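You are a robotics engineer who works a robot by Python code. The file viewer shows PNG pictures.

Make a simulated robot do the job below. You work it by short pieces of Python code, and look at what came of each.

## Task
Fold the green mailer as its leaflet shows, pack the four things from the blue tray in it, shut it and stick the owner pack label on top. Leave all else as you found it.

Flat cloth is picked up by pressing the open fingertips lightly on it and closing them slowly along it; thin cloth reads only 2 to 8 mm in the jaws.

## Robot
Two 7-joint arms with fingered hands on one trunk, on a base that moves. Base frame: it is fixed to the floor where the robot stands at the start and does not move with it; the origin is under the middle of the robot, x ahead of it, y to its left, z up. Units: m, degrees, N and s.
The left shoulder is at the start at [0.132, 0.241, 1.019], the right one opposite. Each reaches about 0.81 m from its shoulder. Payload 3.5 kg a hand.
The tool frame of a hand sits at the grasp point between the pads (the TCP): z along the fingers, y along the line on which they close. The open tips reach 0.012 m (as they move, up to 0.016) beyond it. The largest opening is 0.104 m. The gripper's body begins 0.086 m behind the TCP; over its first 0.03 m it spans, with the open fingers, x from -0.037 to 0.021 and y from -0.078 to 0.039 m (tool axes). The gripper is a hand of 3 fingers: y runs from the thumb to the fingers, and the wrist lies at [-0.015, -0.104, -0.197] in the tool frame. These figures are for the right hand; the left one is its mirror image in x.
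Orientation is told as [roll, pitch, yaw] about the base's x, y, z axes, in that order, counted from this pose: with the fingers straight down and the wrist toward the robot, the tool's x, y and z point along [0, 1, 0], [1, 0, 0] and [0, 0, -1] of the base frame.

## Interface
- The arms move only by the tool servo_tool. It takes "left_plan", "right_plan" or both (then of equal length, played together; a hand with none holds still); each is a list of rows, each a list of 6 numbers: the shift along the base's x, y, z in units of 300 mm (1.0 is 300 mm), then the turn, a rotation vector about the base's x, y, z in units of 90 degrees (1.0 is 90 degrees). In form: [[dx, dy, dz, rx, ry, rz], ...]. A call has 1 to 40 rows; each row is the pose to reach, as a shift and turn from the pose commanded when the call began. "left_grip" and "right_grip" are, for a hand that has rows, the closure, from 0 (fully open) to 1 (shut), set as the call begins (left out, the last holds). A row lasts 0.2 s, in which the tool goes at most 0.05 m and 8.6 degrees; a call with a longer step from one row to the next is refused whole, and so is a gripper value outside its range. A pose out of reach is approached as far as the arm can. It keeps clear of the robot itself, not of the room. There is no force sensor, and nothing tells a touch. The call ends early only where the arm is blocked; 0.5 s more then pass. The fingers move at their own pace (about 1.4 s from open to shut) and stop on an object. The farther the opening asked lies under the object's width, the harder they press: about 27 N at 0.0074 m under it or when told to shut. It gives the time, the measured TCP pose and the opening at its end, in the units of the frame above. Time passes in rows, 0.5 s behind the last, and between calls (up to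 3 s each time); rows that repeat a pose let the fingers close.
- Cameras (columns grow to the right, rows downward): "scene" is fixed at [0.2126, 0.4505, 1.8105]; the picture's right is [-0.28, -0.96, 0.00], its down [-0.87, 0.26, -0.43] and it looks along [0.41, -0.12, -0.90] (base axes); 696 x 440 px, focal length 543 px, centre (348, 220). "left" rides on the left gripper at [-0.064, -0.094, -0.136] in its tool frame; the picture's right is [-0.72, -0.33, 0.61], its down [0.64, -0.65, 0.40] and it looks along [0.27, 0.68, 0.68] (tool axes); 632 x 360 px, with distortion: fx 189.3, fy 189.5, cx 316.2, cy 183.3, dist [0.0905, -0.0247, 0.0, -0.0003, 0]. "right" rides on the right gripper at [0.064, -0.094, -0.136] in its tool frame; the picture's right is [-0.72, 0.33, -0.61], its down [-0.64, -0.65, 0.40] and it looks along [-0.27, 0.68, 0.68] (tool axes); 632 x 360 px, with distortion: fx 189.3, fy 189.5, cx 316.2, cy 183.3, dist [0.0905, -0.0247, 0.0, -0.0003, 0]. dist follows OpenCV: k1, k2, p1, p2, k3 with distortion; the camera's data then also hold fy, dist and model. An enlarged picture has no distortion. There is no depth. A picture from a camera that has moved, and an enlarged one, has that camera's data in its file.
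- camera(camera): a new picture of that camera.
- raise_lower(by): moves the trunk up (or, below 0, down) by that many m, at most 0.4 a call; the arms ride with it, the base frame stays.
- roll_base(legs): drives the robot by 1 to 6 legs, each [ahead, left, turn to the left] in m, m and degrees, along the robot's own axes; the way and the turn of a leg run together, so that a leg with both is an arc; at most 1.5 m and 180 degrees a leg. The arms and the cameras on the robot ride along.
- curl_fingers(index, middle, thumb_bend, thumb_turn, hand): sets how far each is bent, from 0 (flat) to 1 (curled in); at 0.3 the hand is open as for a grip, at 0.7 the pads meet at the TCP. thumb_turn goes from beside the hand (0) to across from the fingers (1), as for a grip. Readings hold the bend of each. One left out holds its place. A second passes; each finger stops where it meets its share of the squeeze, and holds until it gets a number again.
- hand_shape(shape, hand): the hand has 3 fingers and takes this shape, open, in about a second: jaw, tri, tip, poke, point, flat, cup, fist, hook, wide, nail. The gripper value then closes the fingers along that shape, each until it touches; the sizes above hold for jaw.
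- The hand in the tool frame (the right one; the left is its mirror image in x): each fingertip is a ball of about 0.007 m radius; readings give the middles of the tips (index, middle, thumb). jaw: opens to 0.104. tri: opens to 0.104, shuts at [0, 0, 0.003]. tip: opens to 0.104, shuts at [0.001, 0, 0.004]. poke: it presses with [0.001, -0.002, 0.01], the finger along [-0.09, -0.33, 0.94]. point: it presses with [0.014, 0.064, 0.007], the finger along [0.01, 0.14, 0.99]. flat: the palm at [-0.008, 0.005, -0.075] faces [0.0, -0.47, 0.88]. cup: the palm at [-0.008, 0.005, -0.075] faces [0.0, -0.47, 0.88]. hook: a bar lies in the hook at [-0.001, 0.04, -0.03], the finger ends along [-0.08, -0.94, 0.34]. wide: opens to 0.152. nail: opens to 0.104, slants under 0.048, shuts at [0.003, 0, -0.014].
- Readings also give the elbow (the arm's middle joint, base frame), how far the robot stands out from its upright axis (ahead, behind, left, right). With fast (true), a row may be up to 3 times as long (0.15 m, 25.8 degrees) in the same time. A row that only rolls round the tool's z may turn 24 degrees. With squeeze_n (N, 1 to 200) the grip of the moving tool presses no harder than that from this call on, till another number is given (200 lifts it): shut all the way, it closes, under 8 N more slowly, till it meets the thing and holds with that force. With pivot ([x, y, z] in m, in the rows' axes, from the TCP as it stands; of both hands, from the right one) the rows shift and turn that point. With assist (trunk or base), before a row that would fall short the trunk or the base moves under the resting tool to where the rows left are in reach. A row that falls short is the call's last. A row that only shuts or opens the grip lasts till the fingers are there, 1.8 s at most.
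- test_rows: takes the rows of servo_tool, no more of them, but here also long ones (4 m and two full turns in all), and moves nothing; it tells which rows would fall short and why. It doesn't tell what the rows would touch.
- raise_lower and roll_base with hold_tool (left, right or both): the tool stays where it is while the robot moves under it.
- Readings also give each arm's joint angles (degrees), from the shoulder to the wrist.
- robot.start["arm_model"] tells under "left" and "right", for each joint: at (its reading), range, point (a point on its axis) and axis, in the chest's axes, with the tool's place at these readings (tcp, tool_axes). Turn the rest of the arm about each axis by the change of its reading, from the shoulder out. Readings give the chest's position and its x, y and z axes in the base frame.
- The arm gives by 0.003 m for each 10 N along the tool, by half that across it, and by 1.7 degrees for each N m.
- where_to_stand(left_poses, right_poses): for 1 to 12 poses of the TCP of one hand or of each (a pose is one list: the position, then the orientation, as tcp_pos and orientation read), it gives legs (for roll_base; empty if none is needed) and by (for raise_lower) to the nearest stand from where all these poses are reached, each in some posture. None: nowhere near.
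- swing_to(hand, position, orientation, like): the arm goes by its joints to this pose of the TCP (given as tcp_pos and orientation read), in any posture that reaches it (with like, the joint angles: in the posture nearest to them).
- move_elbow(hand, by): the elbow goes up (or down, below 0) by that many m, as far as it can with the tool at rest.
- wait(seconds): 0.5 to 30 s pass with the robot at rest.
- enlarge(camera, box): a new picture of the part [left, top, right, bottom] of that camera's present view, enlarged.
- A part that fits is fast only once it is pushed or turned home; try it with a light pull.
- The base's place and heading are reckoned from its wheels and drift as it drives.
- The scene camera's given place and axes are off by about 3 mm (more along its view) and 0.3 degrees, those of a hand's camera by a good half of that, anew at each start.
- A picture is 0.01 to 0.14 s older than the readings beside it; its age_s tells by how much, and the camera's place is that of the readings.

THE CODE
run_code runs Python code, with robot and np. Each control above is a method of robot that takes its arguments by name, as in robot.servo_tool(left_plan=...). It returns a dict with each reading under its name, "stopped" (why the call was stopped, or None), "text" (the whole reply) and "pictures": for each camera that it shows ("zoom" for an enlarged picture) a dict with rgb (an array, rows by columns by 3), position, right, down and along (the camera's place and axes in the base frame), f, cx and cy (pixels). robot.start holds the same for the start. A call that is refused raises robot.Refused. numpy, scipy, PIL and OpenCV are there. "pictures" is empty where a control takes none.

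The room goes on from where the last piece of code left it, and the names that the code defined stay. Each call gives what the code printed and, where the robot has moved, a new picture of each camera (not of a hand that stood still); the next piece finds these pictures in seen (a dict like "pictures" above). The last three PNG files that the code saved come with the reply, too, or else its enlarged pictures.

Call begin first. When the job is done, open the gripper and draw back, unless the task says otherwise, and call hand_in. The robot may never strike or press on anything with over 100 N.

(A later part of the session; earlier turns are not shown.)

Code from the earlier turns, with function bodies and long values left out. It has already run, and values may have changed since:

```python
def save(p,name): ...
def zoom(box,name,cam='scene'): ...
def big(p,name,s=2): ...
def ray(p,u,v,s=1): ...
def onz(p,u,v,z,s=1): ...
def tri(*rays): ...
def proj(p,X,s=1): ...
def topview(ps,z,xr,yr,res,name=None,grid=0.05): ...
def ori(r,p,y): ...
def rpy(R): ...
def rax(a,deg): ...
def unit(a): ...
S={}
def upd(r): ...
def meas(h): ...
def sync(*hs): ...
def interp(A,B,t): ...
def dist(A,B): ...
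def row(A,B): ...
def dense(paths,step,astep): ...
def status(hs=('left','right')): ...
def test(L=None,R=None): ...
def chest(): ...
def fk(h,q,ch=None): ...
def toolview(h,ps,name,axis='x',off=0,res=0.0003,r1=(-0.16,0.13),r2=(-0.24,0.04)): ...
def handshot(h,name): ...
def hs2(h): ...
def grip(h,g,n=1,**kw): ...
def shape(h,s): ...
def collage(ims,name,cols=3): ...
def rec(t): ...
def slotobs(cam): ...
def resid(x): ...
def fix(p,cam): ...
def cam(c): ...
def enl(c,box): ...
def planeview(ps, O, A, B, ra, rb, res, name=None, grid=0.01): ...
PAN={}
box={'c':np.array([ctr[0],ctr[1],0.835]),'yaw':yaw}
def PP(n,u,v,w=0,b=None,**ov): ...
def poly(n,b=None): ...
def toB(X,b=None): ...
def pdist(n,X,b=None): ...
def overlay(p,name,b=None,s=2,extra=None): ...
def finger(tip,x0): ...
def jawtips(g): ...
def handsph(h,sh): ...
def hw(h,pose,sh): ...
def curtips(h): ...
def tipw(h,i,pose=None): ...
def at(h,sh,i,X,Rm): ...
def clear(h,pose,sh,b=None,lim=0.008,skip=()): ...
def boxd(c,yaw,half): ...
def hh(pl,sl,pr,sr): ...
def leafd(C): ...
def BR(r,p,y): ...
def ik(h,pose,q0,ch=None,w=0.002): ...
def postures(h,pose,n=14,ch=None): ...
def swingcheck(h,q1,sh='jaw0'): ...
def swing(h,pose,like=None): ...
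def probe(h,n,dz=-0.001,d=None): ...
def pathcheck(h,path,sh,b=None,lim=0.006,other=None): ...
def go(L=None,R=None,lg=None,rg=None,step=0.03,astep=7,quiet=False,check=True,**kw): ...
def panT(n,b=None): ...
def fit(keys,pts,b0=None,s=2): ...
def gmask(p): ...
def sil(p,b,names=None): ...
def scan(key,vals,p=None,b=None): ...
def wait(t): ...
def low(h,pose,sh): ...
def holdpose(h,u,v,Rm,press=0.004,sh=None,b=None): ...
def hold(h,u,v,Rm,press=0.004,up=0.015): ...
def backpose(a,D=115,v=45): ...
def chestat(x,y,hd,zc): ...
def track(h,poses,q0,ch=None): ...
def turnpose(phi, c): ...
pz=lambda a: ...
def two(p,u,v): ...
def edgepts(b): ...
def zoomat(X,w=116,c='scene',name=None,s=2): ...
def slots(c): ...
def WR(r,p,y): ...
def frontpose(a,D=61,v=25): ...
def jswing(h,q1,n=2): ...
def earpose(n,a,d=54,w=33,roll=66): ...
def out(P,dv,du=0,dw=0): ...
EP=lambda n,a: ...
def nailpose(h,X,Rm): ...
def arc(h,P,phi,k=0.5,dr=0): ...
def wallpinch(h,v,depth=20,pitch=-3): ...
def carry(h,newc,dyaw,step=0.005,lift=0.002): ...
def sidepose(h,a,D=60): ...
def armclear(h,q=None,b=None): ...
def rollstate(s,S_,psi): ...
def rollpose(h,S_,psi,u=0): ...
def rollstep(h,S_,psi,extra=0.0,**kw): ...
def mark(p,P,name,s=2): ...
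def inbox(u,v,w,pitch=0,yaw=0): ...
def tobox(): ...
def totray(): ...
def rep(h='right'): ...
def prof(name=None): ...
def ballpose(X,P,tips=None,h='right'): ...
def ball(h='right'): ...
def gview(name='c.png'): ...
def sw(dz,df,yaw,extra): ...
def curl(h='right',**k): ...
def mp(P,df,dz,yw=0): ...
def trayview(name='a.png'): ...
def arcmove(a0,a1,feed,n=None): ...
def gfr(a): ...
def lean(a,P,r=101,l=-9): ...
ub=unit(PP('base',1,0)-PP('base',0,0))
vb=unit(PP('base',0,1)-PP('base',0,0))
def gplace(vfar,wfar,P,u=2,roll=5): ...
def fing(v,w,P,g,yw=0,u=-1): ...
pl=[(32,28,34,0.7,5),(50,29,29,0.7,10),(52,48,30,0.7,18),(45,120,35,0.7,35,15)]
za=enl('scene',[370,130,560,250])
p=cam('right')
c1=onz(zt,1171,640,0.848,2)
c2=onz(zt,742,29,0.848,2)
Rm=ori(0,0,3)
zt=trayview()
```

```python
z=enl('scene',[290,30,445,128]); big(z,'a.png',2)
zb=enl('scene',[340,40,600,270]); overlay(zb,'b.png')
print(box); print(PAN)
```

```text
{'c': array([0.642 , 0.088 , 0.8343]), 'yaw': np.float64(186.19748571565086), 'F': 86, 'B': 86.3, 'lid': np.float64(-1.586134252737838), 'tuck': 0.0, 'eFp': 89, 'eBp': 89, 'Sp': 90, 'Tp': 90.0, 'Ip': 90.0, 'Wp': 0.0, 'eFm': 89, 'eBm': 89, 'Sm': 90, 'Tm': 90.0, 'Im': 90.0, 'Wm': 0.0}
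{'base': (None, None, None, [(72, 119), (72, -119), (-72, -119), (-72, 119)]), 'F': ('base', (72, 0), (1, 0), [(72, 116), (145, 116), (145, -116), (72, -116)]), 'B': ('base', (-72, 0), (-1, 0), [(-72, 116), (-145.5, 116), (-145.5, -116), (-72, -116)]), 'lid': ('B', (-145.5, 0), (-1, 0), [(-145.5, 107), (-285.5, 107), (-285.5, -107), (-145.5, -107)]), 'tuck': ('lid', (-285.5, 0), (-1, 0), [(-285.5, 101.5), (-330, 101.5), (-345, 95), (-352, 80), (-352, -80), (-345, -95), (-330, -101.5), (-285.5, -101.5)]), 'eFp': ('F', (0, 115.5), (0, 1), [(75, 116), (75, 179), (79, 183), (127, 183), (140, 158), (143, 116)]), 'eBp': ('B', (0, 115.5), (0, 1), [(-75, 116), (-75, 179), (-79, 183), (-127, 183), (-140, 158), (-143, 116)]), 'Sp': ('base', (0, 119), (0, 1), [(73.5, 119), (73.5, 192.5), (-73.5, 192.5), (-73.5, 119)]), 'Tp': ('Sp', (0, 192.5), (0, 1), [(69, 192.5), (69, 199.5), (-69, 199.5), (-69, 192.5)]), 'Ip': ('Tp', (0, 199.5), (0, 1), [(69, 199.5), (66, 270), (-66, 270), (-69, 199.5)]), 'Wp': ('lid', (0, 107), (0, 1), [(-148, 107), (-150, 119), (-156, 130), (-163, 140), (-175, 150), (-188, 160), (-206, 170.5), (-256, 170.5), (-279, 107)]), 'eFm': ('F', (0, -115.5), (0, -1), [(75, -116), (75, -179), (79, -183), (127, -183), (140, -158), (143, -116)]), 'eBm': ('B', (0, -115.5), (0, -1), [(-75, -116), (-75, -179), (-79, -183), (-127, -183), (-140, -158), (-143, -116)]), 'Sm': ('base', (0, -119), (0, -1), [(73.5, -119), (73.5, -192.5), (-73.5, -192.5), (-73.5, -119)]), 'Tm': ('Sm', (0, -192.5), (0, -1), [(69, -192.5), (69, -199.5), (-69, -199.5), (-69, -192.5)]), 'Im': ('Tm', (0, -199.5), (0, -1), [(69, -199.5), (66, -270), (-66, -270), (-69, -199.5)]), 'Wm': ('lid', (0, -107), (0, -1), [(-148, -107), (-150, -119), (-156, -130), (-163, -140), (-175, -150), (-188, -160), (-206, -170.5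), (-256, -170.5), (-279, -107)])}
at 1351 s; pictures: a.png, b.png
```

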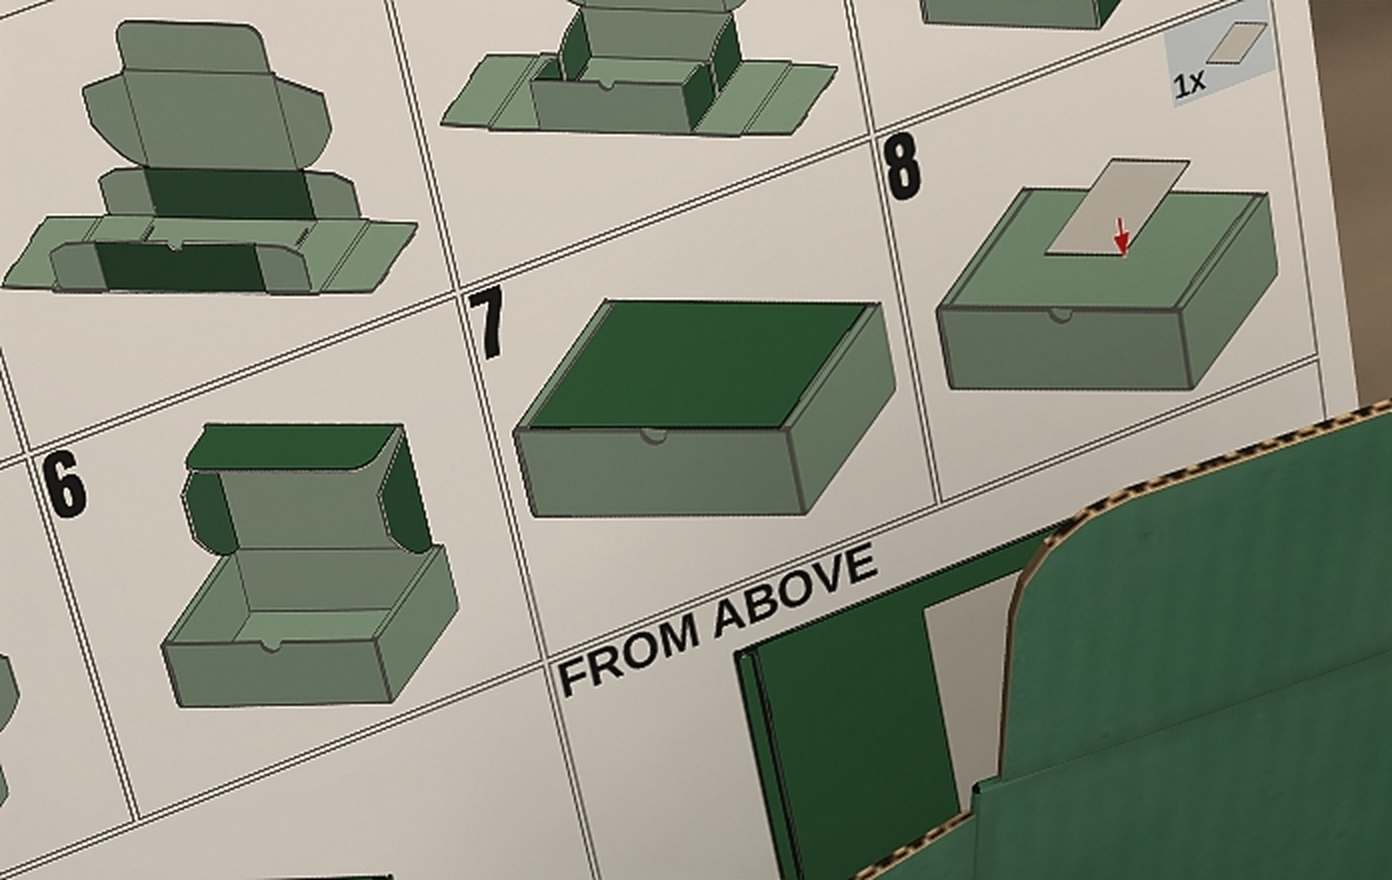

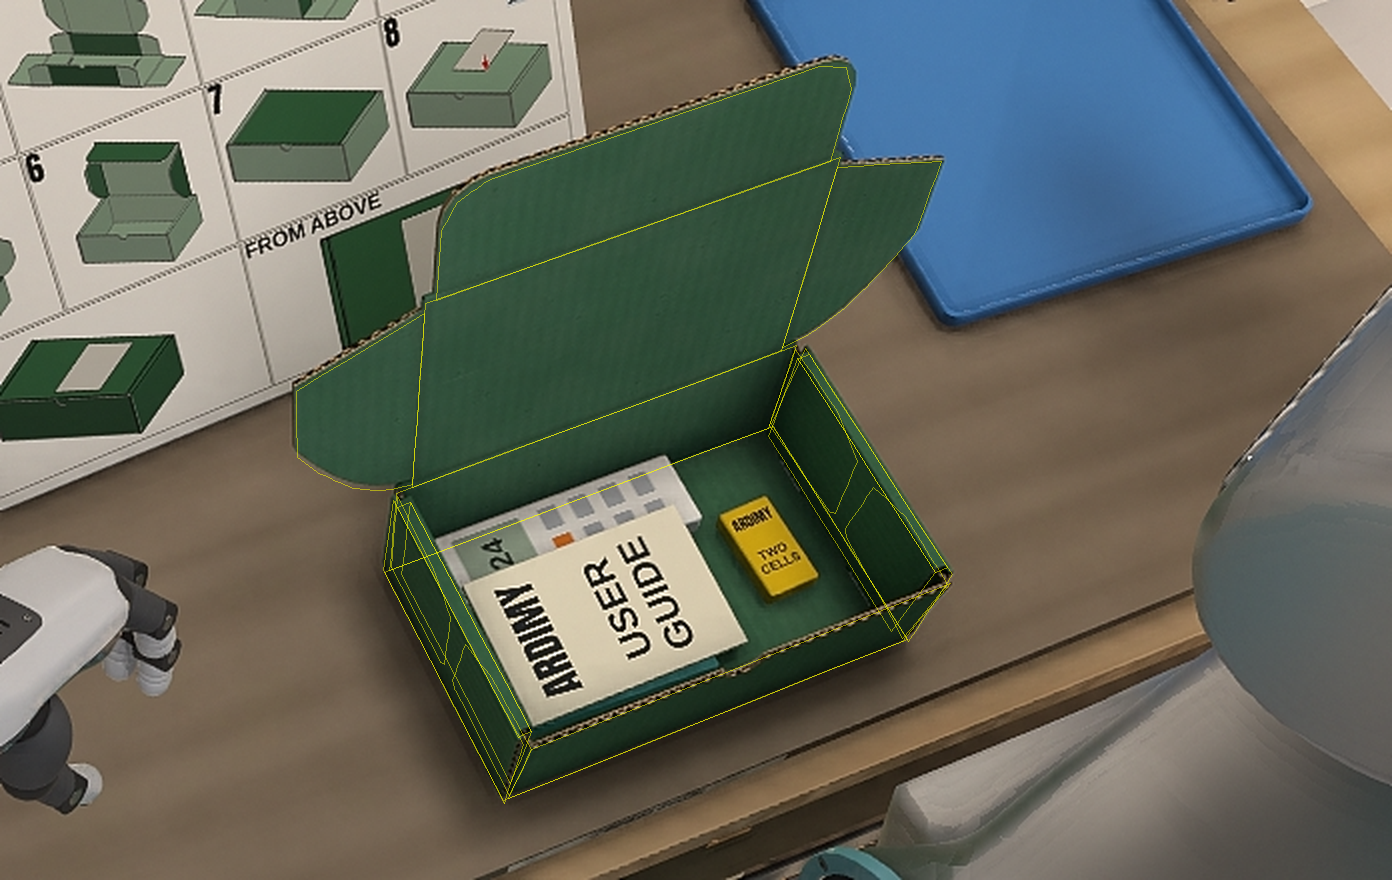

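```python
upd(robot.raise_lower(by=0.12)); upd(robot.roll_base(legs=[[-0.13,0,0]])); sync(); status()
print(S['chest position'],S['robot x, y, heading'])
def tuckpinch(l,T,beta,side,v0,s=52,rho=0):
    b=dict(box,lid=l,tuck=T); R_,_=panT('tuck',b); es=-R_[:,0]; nin=R_[:,2]; vv=R_[:,1]
    z=-es*np.cos(np.radians(beta))-vv*np.sin(np.radians(beta)); y=-nin*side
    Rm=np.c_[np.cross(y,z),y,z]; Rm=rax(np.cross(es,nin),rho)@Rm
    return (PP('tuck',-285.5-s,v0,0,b)-Rm@np.array([0,0,0.0035]),Rm),b
ST=[(-1.6,0),(8,10),(16,25),(22,45),(24,70),(22,100)]
for side in (1,-1):
  for beta in (0,30,60,90):
    v0=30 if beta==0 else (60 if beta==30 else 80)
    PS=[tuckpinch(l,T,beta,side,v0,rho=10-20*T/100) for l,T in ST]
    best=None
    import io,contextlib
    with contextlib.redirect_stdout(io.StringIO()): cand=postures('right',PS[3][0],n=8)
    for c in cand[:3]:
        a=track('right',[p for p,b in PS[3::-1]],c[1])[::-1]; bb=track('right',[p for p,b in PS[4:]],a[-1][0]); tr=a+bb
        sc=(max(t[1] for t in tr),-min(t[2] for t in tr))
        if best is None or sc<best[0]: best=(sc,tr)
    cl={}
    for p,b in PS:
        for k,v in clear('right',p,jawtips(1),b,lim=0.008).items():
            if not(k[0]=='tuck' and k[1] in('idx','idxT','mid','midT','th','thT')): cl[k]=min(cl.get(k,99),v)
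    print(side,beta,best and best[0],best and [t[0].tolist() for t in (best[1][0],best[1][-1])],cl)
```

```text
left tcp [0.4299 0.3788 1.1706] rpy [-10.1, -10.0, -43.6] err [0. 0. 0.] 0.0 w 0.0353 q [72.2, 106.1, -51.8, 111.6, 139.4, -71.5, -40.2] elb [0.094, 0.4935, 1.2787]
right tcp [ 0.6887 -0.2929  1.1186] rpy [0.2, 0.1, 2.5] err [0. 0. 0.] 0.0 w 0.0 q [65.8, 51.9, -33.9, 111.0, 54.3, -98.6, 39.8] elb [0.4254, -0.481, 1.1621]
[0.1753, -0.0338, 1.2394] [0.1431, -0.0372, 5.7]
1 0 (0.0, -14) [[77.0, -9.0, -47.0, 69.0, 15.0, -95.0, 47.0], [38.0, -5.0, -80.0, 51.0, -116.0, -95.0, 125.0]] {('table', 'wrist'): -2}
1 30 (0.0, -22) [[79.0, 20.0, -63.0, 88.0, 48.0, -66.0, 71.0], [48.0, 17.0, -92.0, 69.0, -117.0, -83.0, 145.0]] {('F', 'flange'): 8, ('Sp', 'flange'): 7, ('table', 'wrist'): -19}
1 60 (0.0, -33) [[56.0, 23.0, -39.0, 91.0, 58.0, -47.0, 58.0], [42.0, 20.0, -63.0, 61.0, 17.0, 74.0, 15.0]] {('table', 'wrist'): 1}
1 90 (3.1, -6) [[74.0, 34.0, -87.0, 80.0, 50.0, 16.0, 109.0], [61.0, 2.0, -64.0, 12.0, -2.0, 109.0, 44.0]] {}
-1 0 (104.9, 0) [[105.0, -20.0, -105.0, 11.0, -54.0, 111.0, 34.0], [94.0, -11.0, -125.0, 101.0, -160.0, 99.0, 130.0]] {}
-1 30 (67.3, -6) [[101.0, -9.0, -85.0, 11.0, 124.0, -109.0, -162.0], [66.0, 27.0, -97.0, 119.0, -13.0, -70.0, -103.0]] {}
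-1 60 (56.2, -7) [[95.0, -0.0, -98.0, 11.0, -23.0, 108.0, -1.0], [42.0, 39.0, -59.0, 118.0, -146.0, 39.0, 2.0]] {}
-1 90 (69.1, -4) [[86.0, 3.0, -85.0, 11.0, -15.0, 111.0, -16.0], [69.0, 42.0, -77.0, 99.0, -81.0, 38.0, -59.0]] {}
at 1355 s; pictures: scene, right, left
```

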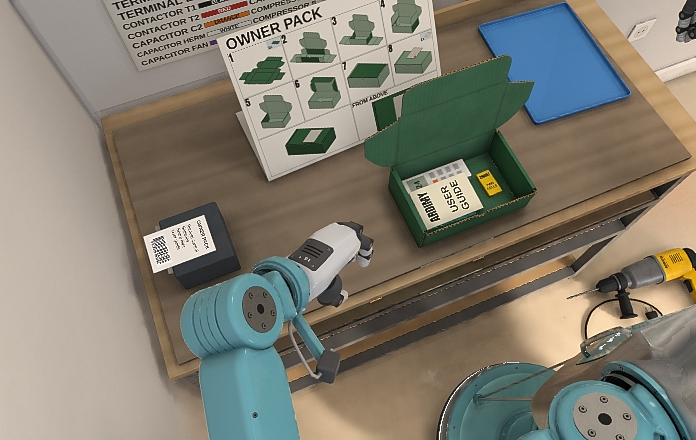

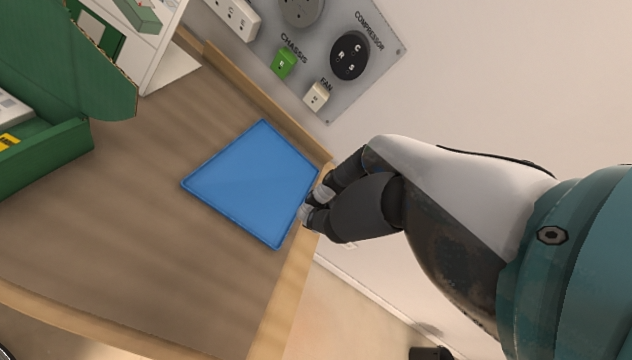

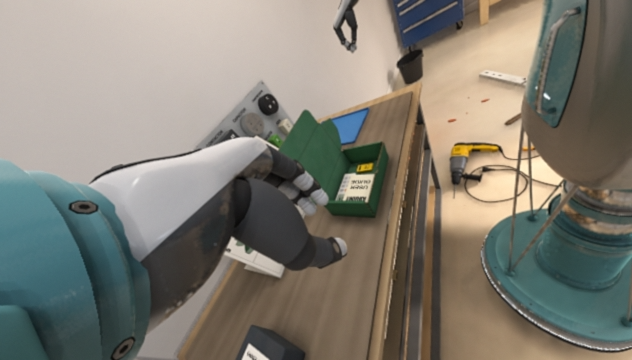

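```python
ST=[(-1.6,0),(6,10),(13,25),(15,45),(11,70),(4,100)]
def Lhold(u,v,w,r,p,y):
    Rm=WR(r,p,y); return (PP('base',u,v,w)-Rm@np.array([0,0,0.004]),Rm)
for LH in [(15,-50,28,-15,-10,-35),(15,-50,28,-20,-5,-50),(10,-40,28,-25,-15,-30)]:
    TL=Lhold(*LH); cl={}
    for l,T in ST:
        for k,v in clear('left',TL,jawtips(1),dict(box,lid=l,tuck=T),lim=0.02).items(): cl[k]=min(cl.get(k,99),v)
    print(LH,cl,track('left',[TL],S['left_joint angles']))
    for beta in (30,45,60):
        v0=60 if beta==30 else 75
        PS=[tuckpinch(l,T,beta,1,v0,rho=10-20*T/100) for l,T in ST]
        print('   ',beta,min(hh(TL,jawtips(1),p,jawtips(1)) for p,b in PS))
for beta in (30,45,60):
    v0=60 if beta==30 else 75
    PS=[tuckpinch(l,T,beta,1,v0,rho=10-20*T/100) for l,T in ST]; cl={}
    for p,b in PS:
        for k,v in clear('right',p,jawtips(1),b,lim=0.02).items():
            if not(k[0]=='tuck' and k[1] in('idx','idxT','mid','midT','th','thT')): cl[k]=min(cl.get(k,99),v)
    print(beta,cl,[np.round(rpy(p[1])).tolist() for p,b in PS[::5]])
    for t in track('right',[p for p,b in PS],[60,25,-45,90,55,-55,60]): print('   ',t,fk('right',t[0])[2][3].round(2))
```

```text
(15, -50, 28, -15, -10, -35) {('base', 'thT'): 19, ('base', 'midT'): 18, ('Tm', 'th'): 17, ('Im', 'th'): 17, ('table', 'midT'): 20} [(array([ 49.,  47., -66.,  99.,  62., -34.,  14.]), 0.0, 45)]
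    30 (117, 'idx', 'th')
    45 (133, 'idx', 'th')
    60 (134, 'idx', 'thT')
(15, -50, 28, -20, -5, -50) {('base', 'thT'): 19, ('base', 'midT'): 17, ('eFm', 'th'): 20, ('Sm', 'th'): 20, ('Tm', 'th'): 13, ('Im', 'th'): 13, ('table', 'midT'): 18} [(array([ 56.,  41., -66.,  83.,  95., -47., -21.]), 0.0, 61)]
    30 (113, 'idx', 'th')
    45 (129, 'idx', 'thT')
    60 (129, 'idx', 'thT')
(10, -40, 28, -25, -15, -30) {('base', 'thT'): 18, ('base', 'midT'): 17, ('eFm', 'palm'): 18, ('Sm', 'palm'): 15, ('Tm', 'palm'): 15, ('Tm', 'th'): 16, ('Im', 'palm'): 16, ('Im', 'th'): 16, ('table', 'thT'): 20, ('table', 'midT'): 19} [(array([ 45.,  46., -63.,  95.,  77., -25.,   5.]), 0.0, 49)]
    30 (124, 'idx', 'th')
    45 (140, 'idx', 'thT')
    60 (140, 'idx', 'thT')
30 {} [[30.0, -5.0, 6.0], [-150.0, -90.0, -174.0]]
    (array([ 77.,  18., -59.,  88.,  46., -68.,  69.]), 0.0, 41) [ 0.51 -0.31  1.16]
    (array([ 70.,  25., -62., 108.,  25., -66.,  79.]), 0.0, 36) [ 0.49 -0.35  1.13]
    (array([ 56.,  27., -64., 120.,  -6., -61.,  84.]), 0.0, 24) [ 0.45 -0.36  1.07]
    (array([ 42.,  28., -65., 119., -41., -50.,  92.]), 0.0, 25) [ 0.4  -0.37  1.02]
    (array([ 36.,  26., -66., 108., -78., -43., 115.]), 0.0, 36) [ 0.38 -0.36  1.  ]
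    (array([  46.,   23.,  -82.,   87., -103.,  -61.,  140.]), 0.0, 32) [ 0.42 -0.34  1.02]
45 {} [[45.0, -5.0, 6.0], [-135.0, -90.0, -174.0]]
    (array([ 67.,  24., -51.,  91.,  51., -56.,  67.]), 0.0, 47) [ 0.49 -0.35  1.12]
    (array([ 56.,  28., -49., 108.,  31., -50.,  72.]), 0.0, 36) [ 0.45 -0.37  1.07]
    (array([ 39.,  28., -44., 118.,   6., -38.,  69.]), 0.0, 26) [ 0.4  -0.38  1.02]
    (array([ 22.,  22., -37., 115., -13., -15.,  62.]), 0.0, 29) [ 0.33 -0.36  0.97]
    (array([ 15.,  13., -30., 104., -14.,  11.,  46.]), 0.0, 36) [ 0.3  -0.32  0.95]
    (array([ 21.,  10., -31.,  83.,  -5.,  39.,  27.]), 0.0, 33) [ 0.32 -0.3   0.95]
60 {} [[60.0, -5.0, 6.0], [-120.0, -90.0, -174.0]]
    (array([ 59.,  25., -44.,  90.,  59., -44.,  62.]), 0.0, 48) [ 0.47 -0.36  1.09]
    (array([ 48.,  28., -42., 103.,  44., -34.,  61.]), 0.0, 41) [ 0.43 -0.38  1.05]
    (array([ 35.,  28., -40., 110.,  31., -17.,  53.]), 0.0, 34) [ 0.38 -0.38  1.01]
    (array([ 29.,  29., -42., 106.,  23.,   4.,  44.]), 0.0, 38) [ 0.36 -0.39  0.99]
    (array([ 31.,  27., -46.,  94.,  17.,  26.,  38.]), 0.0, 50) [ 0.37 -0.38  0.99]
    (array([ 37.,  21., -50.,  72.,  11.,  52.,  32.]), 0.0, 44) [ 0.39 -0.34  1.  ]
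at 1355 s; pictures: none, as the robot has not moved
```

```python
grip('left',1,n=3,squeeze_n=15)
LH=(15,-50,28,-15,-10,-35); TL=Lhold(*LH)
up=Lhold(40,-70,140,*LH[3:]); mid=Lhold(15,-50,90,*LH[3:]); pre=Lhold(15,-50,36,*LH[3:])
pathcheck('left',[up,mid,pre],jawtips(1),lim=0.02)
go(L=[up,mid,pre],step=0.025); print(S['left_fingertips'])
probe('left',6,dz=-0.002)
```

```text
left clear: {} 
left tcp [0.6246 0.1358 0.8741] rpy [-14.9, -9.8, -29.0] err [ 3.  -1.5 -0. ] 0.3 w 0.0 q [52.2, 47.8, -68.6, 99.9, 62.8, -33.7, 16.1] elb [0.317, 0.4272, 1.0904]
[[-0.0033, 0.0035, 0.0046], [0.0117, 0.0007, 0.0032], [0.0016, -0.0044, 0.0022]]
[0.6216 0.1373 0.8721] [ 2.  -1.   1.1] [ 0.2  0.1 -0.2] tipz [0.8703 0.8673 0.87  ] [[-0.0033, 0.0035, 0.0046], [0.0117, 0.0007, 0.0032], [0.0016, -0.0044, 0.0022]]
[0.6216 0.1373 0.8701] [ 2.  -0.2  0.5] [ 0.2  0.1 -0.2] tipz [0.8677 0.8647 0.8674] [[-0.0033, 0.0035, 0.0046], [0.0117, 0.0007, 0.0032], [0.0016, -0.0044, 0.0022]]
[0.6216 0.1373 0.8681] [ 2.5 -0.1  0.1] [ 0.1  0.2 -0.2] tipz [0.8653 0.8623 0.8649] [[-0.0033, 0.0035, 0.0046], [0.0117, 0.0007, 0.0032], [0.0016, -0.0044, 0.0022]]
[0.6216 0.1373 0.8661] [ 2.4 -0.8  0.5] [ 0.4  0.  -0.2] tipz [0.8636 0.8607 0.8634] [[-0.0033, 0.0035, 0.0046], [0.0117, 0.0007, 0.0032], [0.0016, -0.0044, 0.0022]]
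[0.6216 0.1373 0.8641] [ 2.7 -0.4  2.3] [ 0.3 -0.1 -0.2] tipz [0.8634 0.861  0.8631] [[-0.0033, 0.0035, 0.0046], [0.0109, 0.0001, 0.0028], [0.0016, -0.0044, 0.0022]]
[0.6216 0.1373 0.8621] [ 2.6 -1.2  3.7] [ 0.3 -0.1 -0.3] tipz [0.8629 0.8613 0.8625] [[-0.0033, 0.0035, 0.0046], [0.0109, 0.0, 0.0019], [0.0016, -0.0044, 0.0022]]
at 1365 s; pictures: scene, left
```

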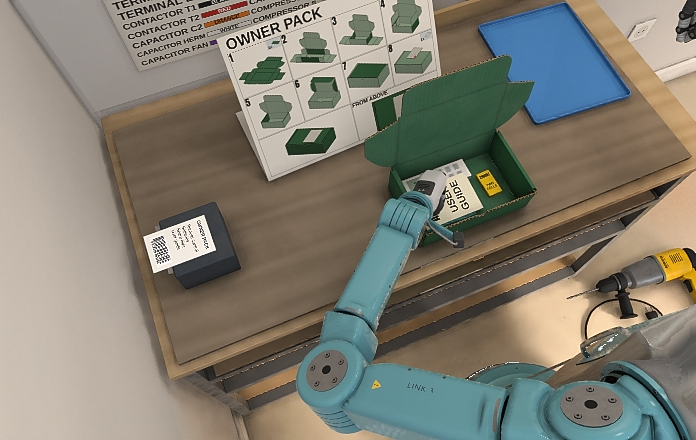

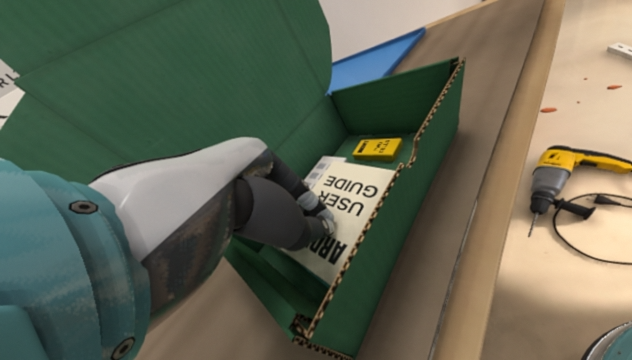

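```python
probe('left',1,dz=-0.002)
BETA,V0,SS=40,62,49
def TK(l,T,rho=None): return tuckpinch(l,T,BETA,1,V0,s=SS,rho=(8-18*T/100) if rho is None else rho)[0]
P0=TK(-1.6,0,rho=5); pre=(P0[0]-P0[1][:,2]*0.07,P0[1])
grip('right',0.6,n=3,squeeze_n=200)
way=[(np.array([0.69,-0.15,1.17]),pre[1]),pre]
pathcheck('right',way+[P0],jawtips(0.6),lim=0.02,other=jawtips(1))
print(test(R=way+[P0]+[TK(l,T) for l,T in ST[1:]]))
go(R=way); go(R=P0,step=0.015)
q=enl('right',[220,130,420,250]); overlay(q,'a.png')
zb=enl('scene',[380,10,600,200]); overlay(zb,'b.png')
```

```text
[0.6216 0.1373 0.8601] [ 2.5 -0.1  4.7] [ 0.1 -0.2 -0.4] tipz [0.8619 0.8603 0.8615] [[-0.0033, 0.0035, 0.0046], [0.0109, 0.0, 0.0019], [0.0016, -0.0044, 0.0022]]
right clear: {('tuck', 'idxT'): 18, ('tuck', 'midT'): 18, ('tuck', 'thT'): 20} (183, 'idx', 'thT')
every row is in reach
right fingertips at the last pose, as now bent (base frame): [[0.674, 0.033, 1.067], [0.687, 0.021, 1.067], [0.678, 0.028, 1.01]]
right tcp [ 0.7488 -0.0109  1.152 ] rpy [40.0, 0.3, 6.4] err [ 1.1 -0.5 -0.1] 0.2 w 0.0401 q [69.9, 17.1, -35.5, 87.5, 51.7, -77.7, 57.2] elb [0.5017, -0.3166, 1.1283]
right tcp [0.7436 0.033  1.0998] rpy [40.0, 0.2, 6.3] err [ 1.  -1.3  1.3] 0.1 w 0.0401 q [64.9, 12.6, -39.6, 86.1, 44.9, -71.7, 59.3] elb [0.494, -0.2929, 1.1004]
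at 1372 s; pictures: scene, right, a.png, b.png
```

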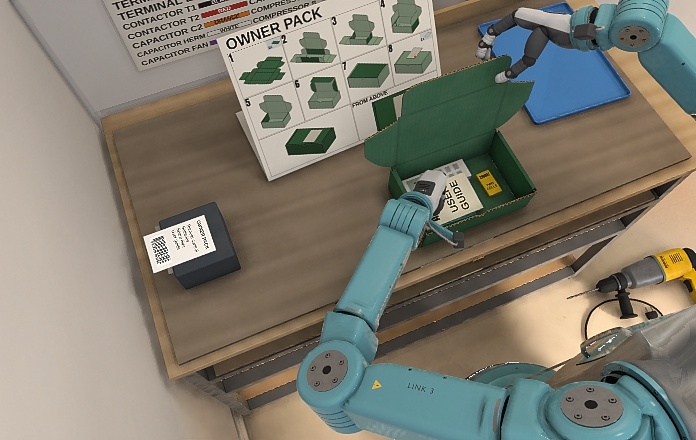

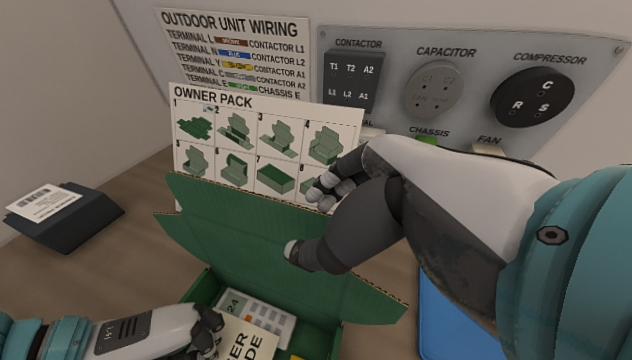

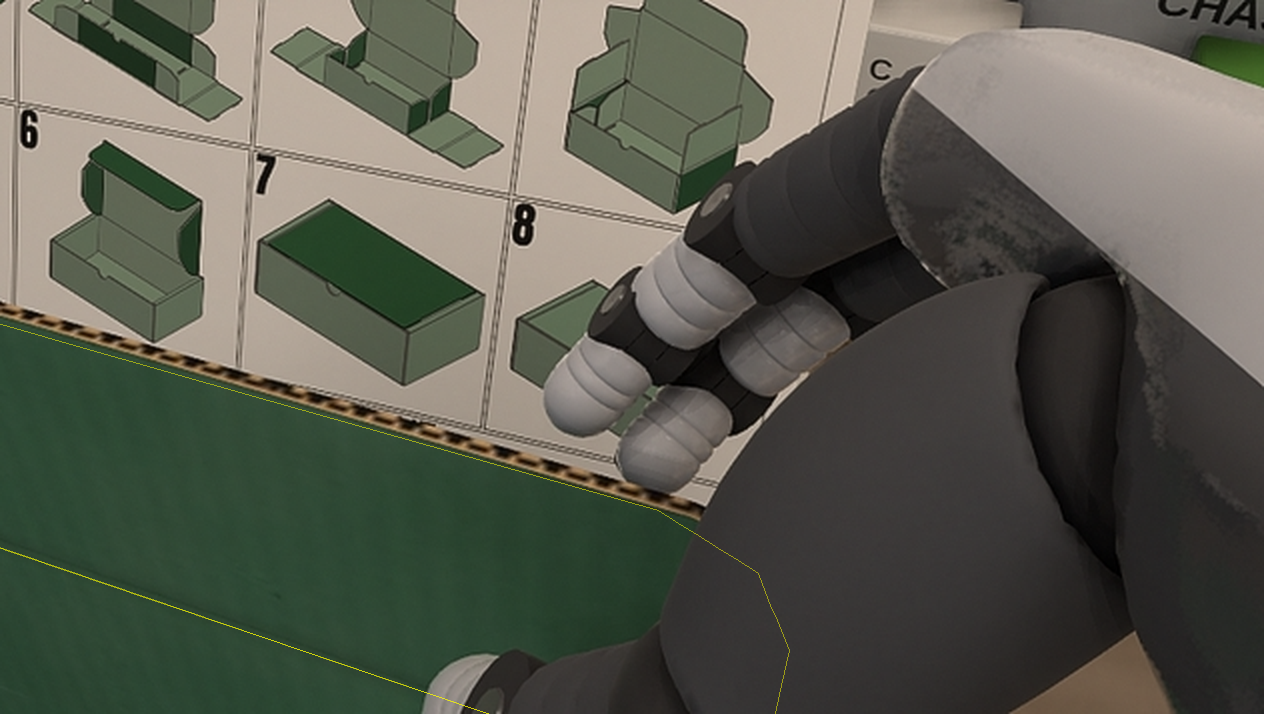

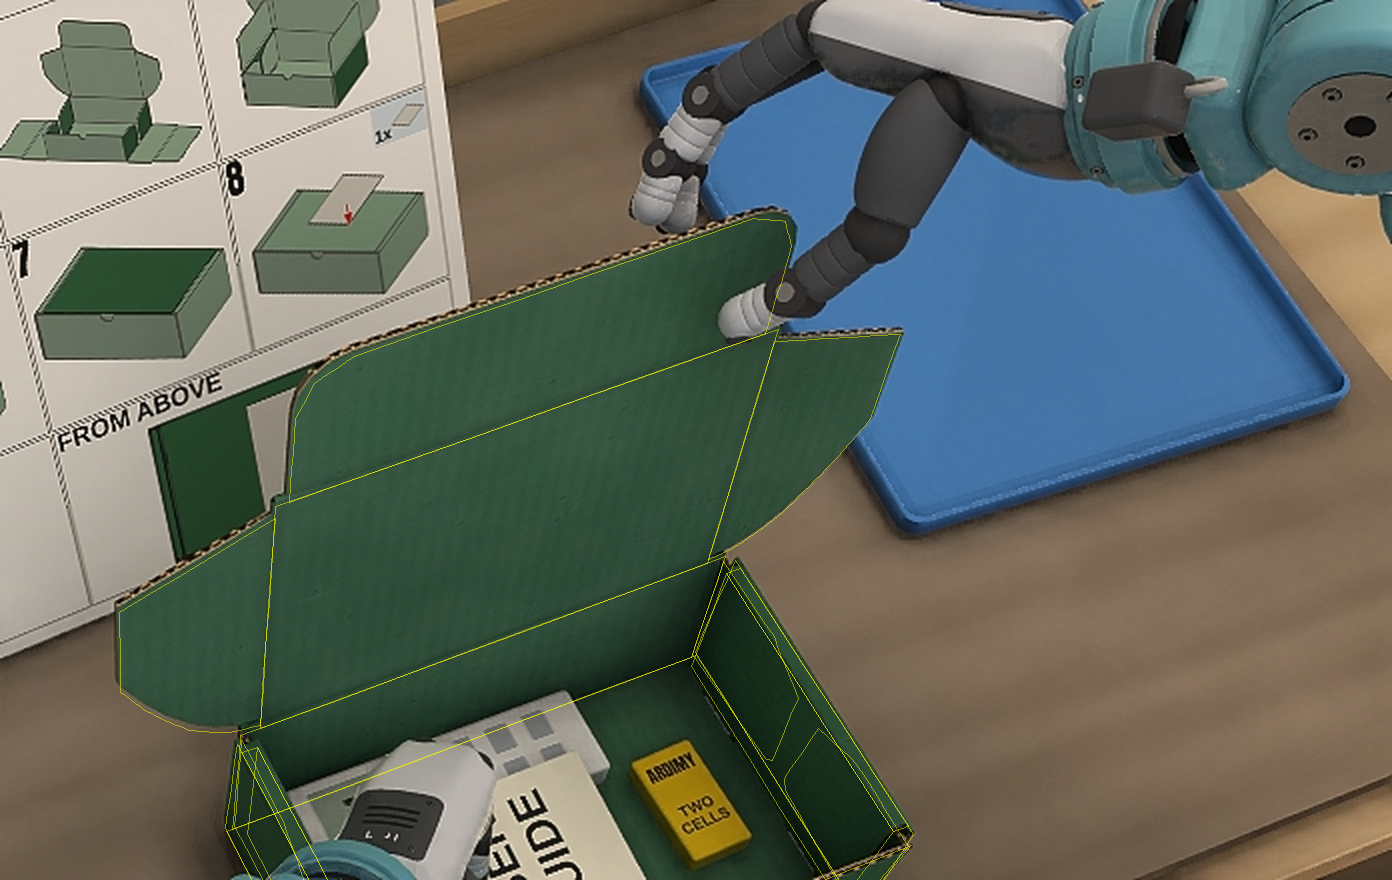

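```python
grip('right',1,n=5,squeeze_n=200); rep()
def stp(a,b,n=4): return [(a[0]+(b[0]-a[0])*t,a[1]+(b[1]-a[1])*t) for t in np.linspace(0,1,n+1)[1:]]
seq=stp(ST[0],ST[1],2)+stp(ST[1],ST[2],3)+stp(ST[2],ST[3],3)
go(R=[TK(l,T,rho=5-15*T/100) for l,T in seq],step=0.012,astep=4); rep(); rep('left')
b=dict(box,lid=15,tuck=45)
q=enl('right',[150,130,450,300]); overlay(q,'a.png',b)
zb=enl('scene',[380,10,600,200]); overlay(zb,'b.png',b)
```

```text
0.0 [0.7, 0.71, 0.69, 1.0] [[0.0052, 0.0038, 0.0036], [-0.0114, 0.0026, 0.003], [-0.0004, -0.0084, 0.0022]] [1.0993 1.0891 1.0968] [ 0.9 -1.8  0.2]
right tcp [0.6552 0.0232 1.0806] rpy [40.7, -54.8, 5.9] err [-0.1 -1.6  6.9] 0.5 w 0.0 q [25.4, 19.8, -41.2, 118.0, -18.5, -26.9, 65.7] elb [0.3453, -0.3459, 0.97]
0.0 [0.68, 0.71, 0.69, 1.0] [[0.005, 0.0048, 0.0048], [-0.0114, 0.0026, 0.003], [0.0004, -0.0074, 0.0016]] [1.0843 1.0771 1.074 ] [-0.1 -1.6  6.9]
0.0 [0.7, 0.72, 0.71, 1.0] [[-0.0033, 0.0035, 0.0046], [0.0109, 0.0, 0.0019], [0.0016, -0.0044, 0.0022]] [0.8631 0.8615 0.8627] [ 2.3 -1.   5.9]
at 1379 s; pictures: scene, right, a.png, b.png
```

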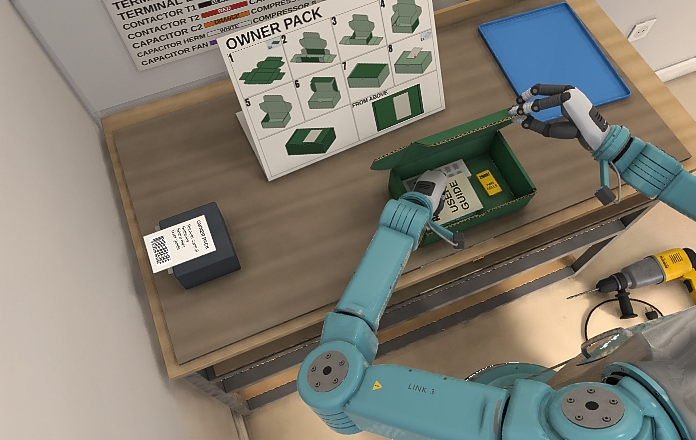

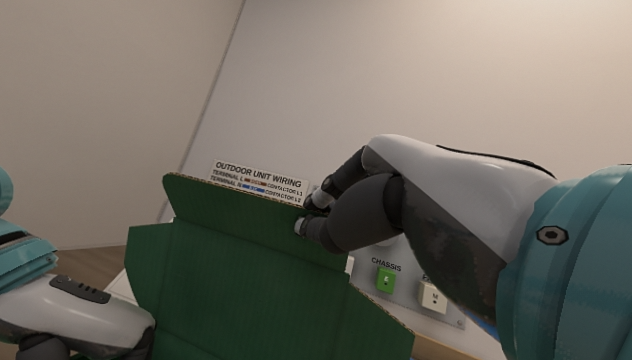

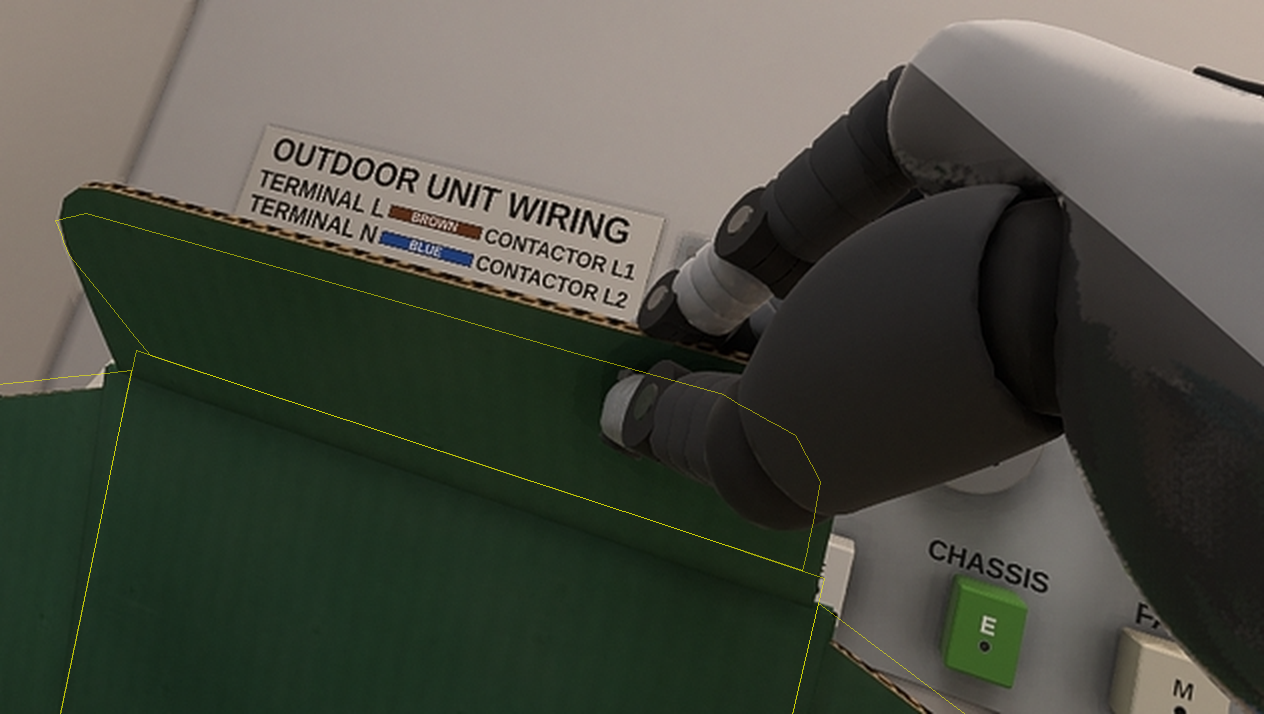

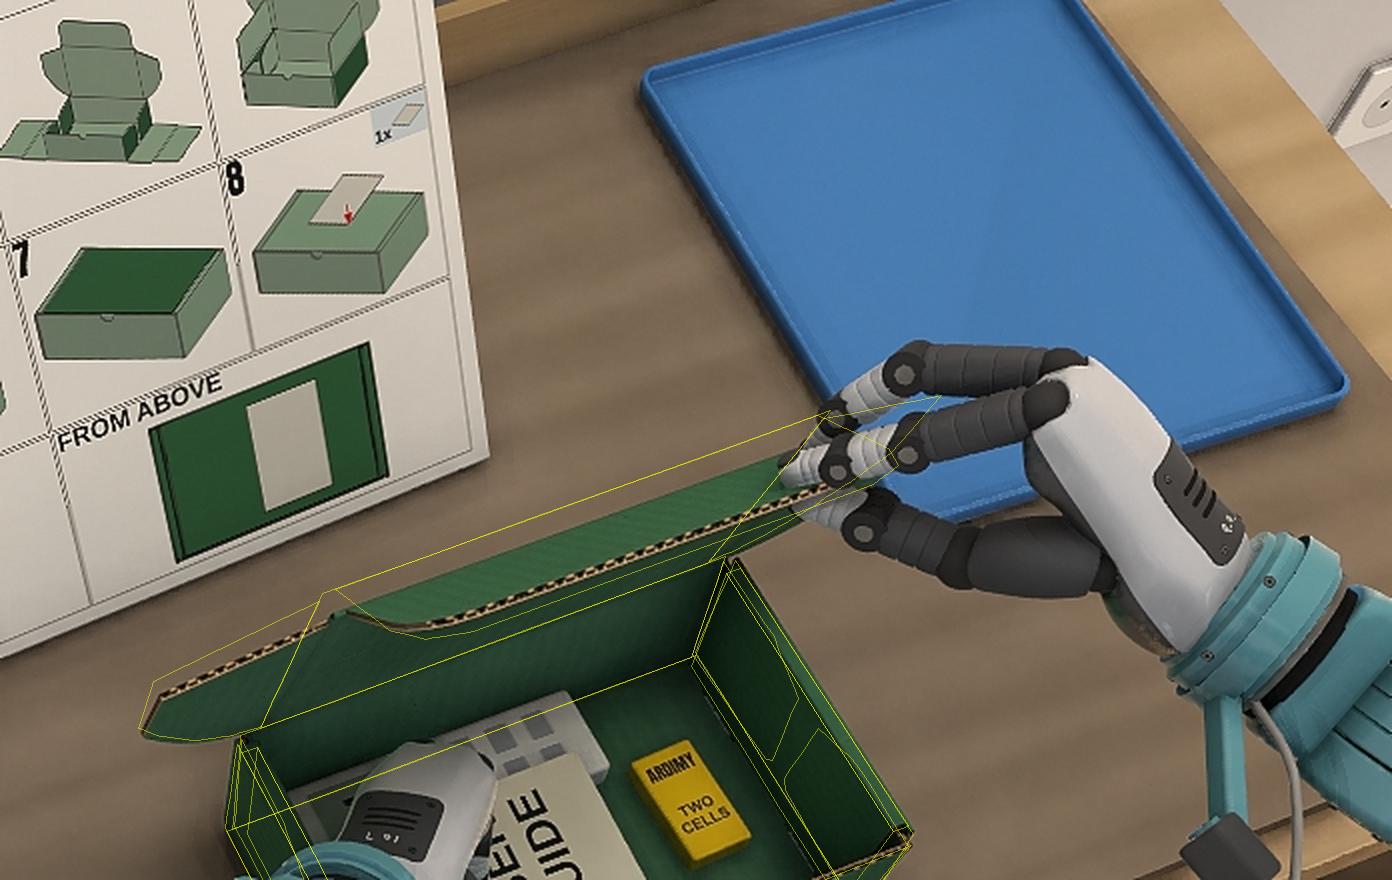

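```python
bb=fit(['lid','tuck'],[('lid',-285.5,-107,zb,334,613),('Wm',-256,-170.5,zb,162,695),('tuck',-352,-80,zb,430,627),('tuck',-352,-80,q,90,186)],b)
ZL=enl('scene',[355,70,455,140]); big(ZL,'c.png',2)
seq=stp((17,45),(13,70),4)
go(R=[TK(l,T,rho=5-15*T/100) for l,T in seq],step=0.012,astep=4); rep(); rep('left')
b=dict(box,lid=13,tuck=70)
q=enl('right',[150,130,450,300]); overlay(q,'a.png',b)
zb=enl('scene',[380,10,600,200]); overlay(zb,'b.png',b)
```

```text
{'lid': 17.3, 'tuck': 33.7} res [ 2.3  1.3 15.6  1.9]
right tcp [0.652  0.0241 1.0596] rpy [40.8, -74.2, 5.3] err [-0.3 -0.4  3.9] 0.5 w 0.0 q [11.0, 4.3, -25.9, 105.2, -37.6, 9.5, 57.8] elb [0.2771, -0.2797, 0.939]
0.0 [0.7, 0.71, 0.69, 1.0] [[0.006, 0.0026, 0.0037], [-0.0109, 0.004, 0.0032], [-0.0011, -0.0084, 0.0025]] [1.0624 1.0609 1.0508] [-0.3 -0.4  3.9]
0.0 [0.7, 0.72, 0.71, 1.0] [[-0.0033, 0.0035, 0.0046], [0.0109, 0.0, 0.0019], [0.0016, -0.0044, 0.0022]] [0.863  0.8614 0.8626] [ 2.5 -1.1  5.8]
at 1381 s; pictures: scene, right, c.png, a.png, b.png
```

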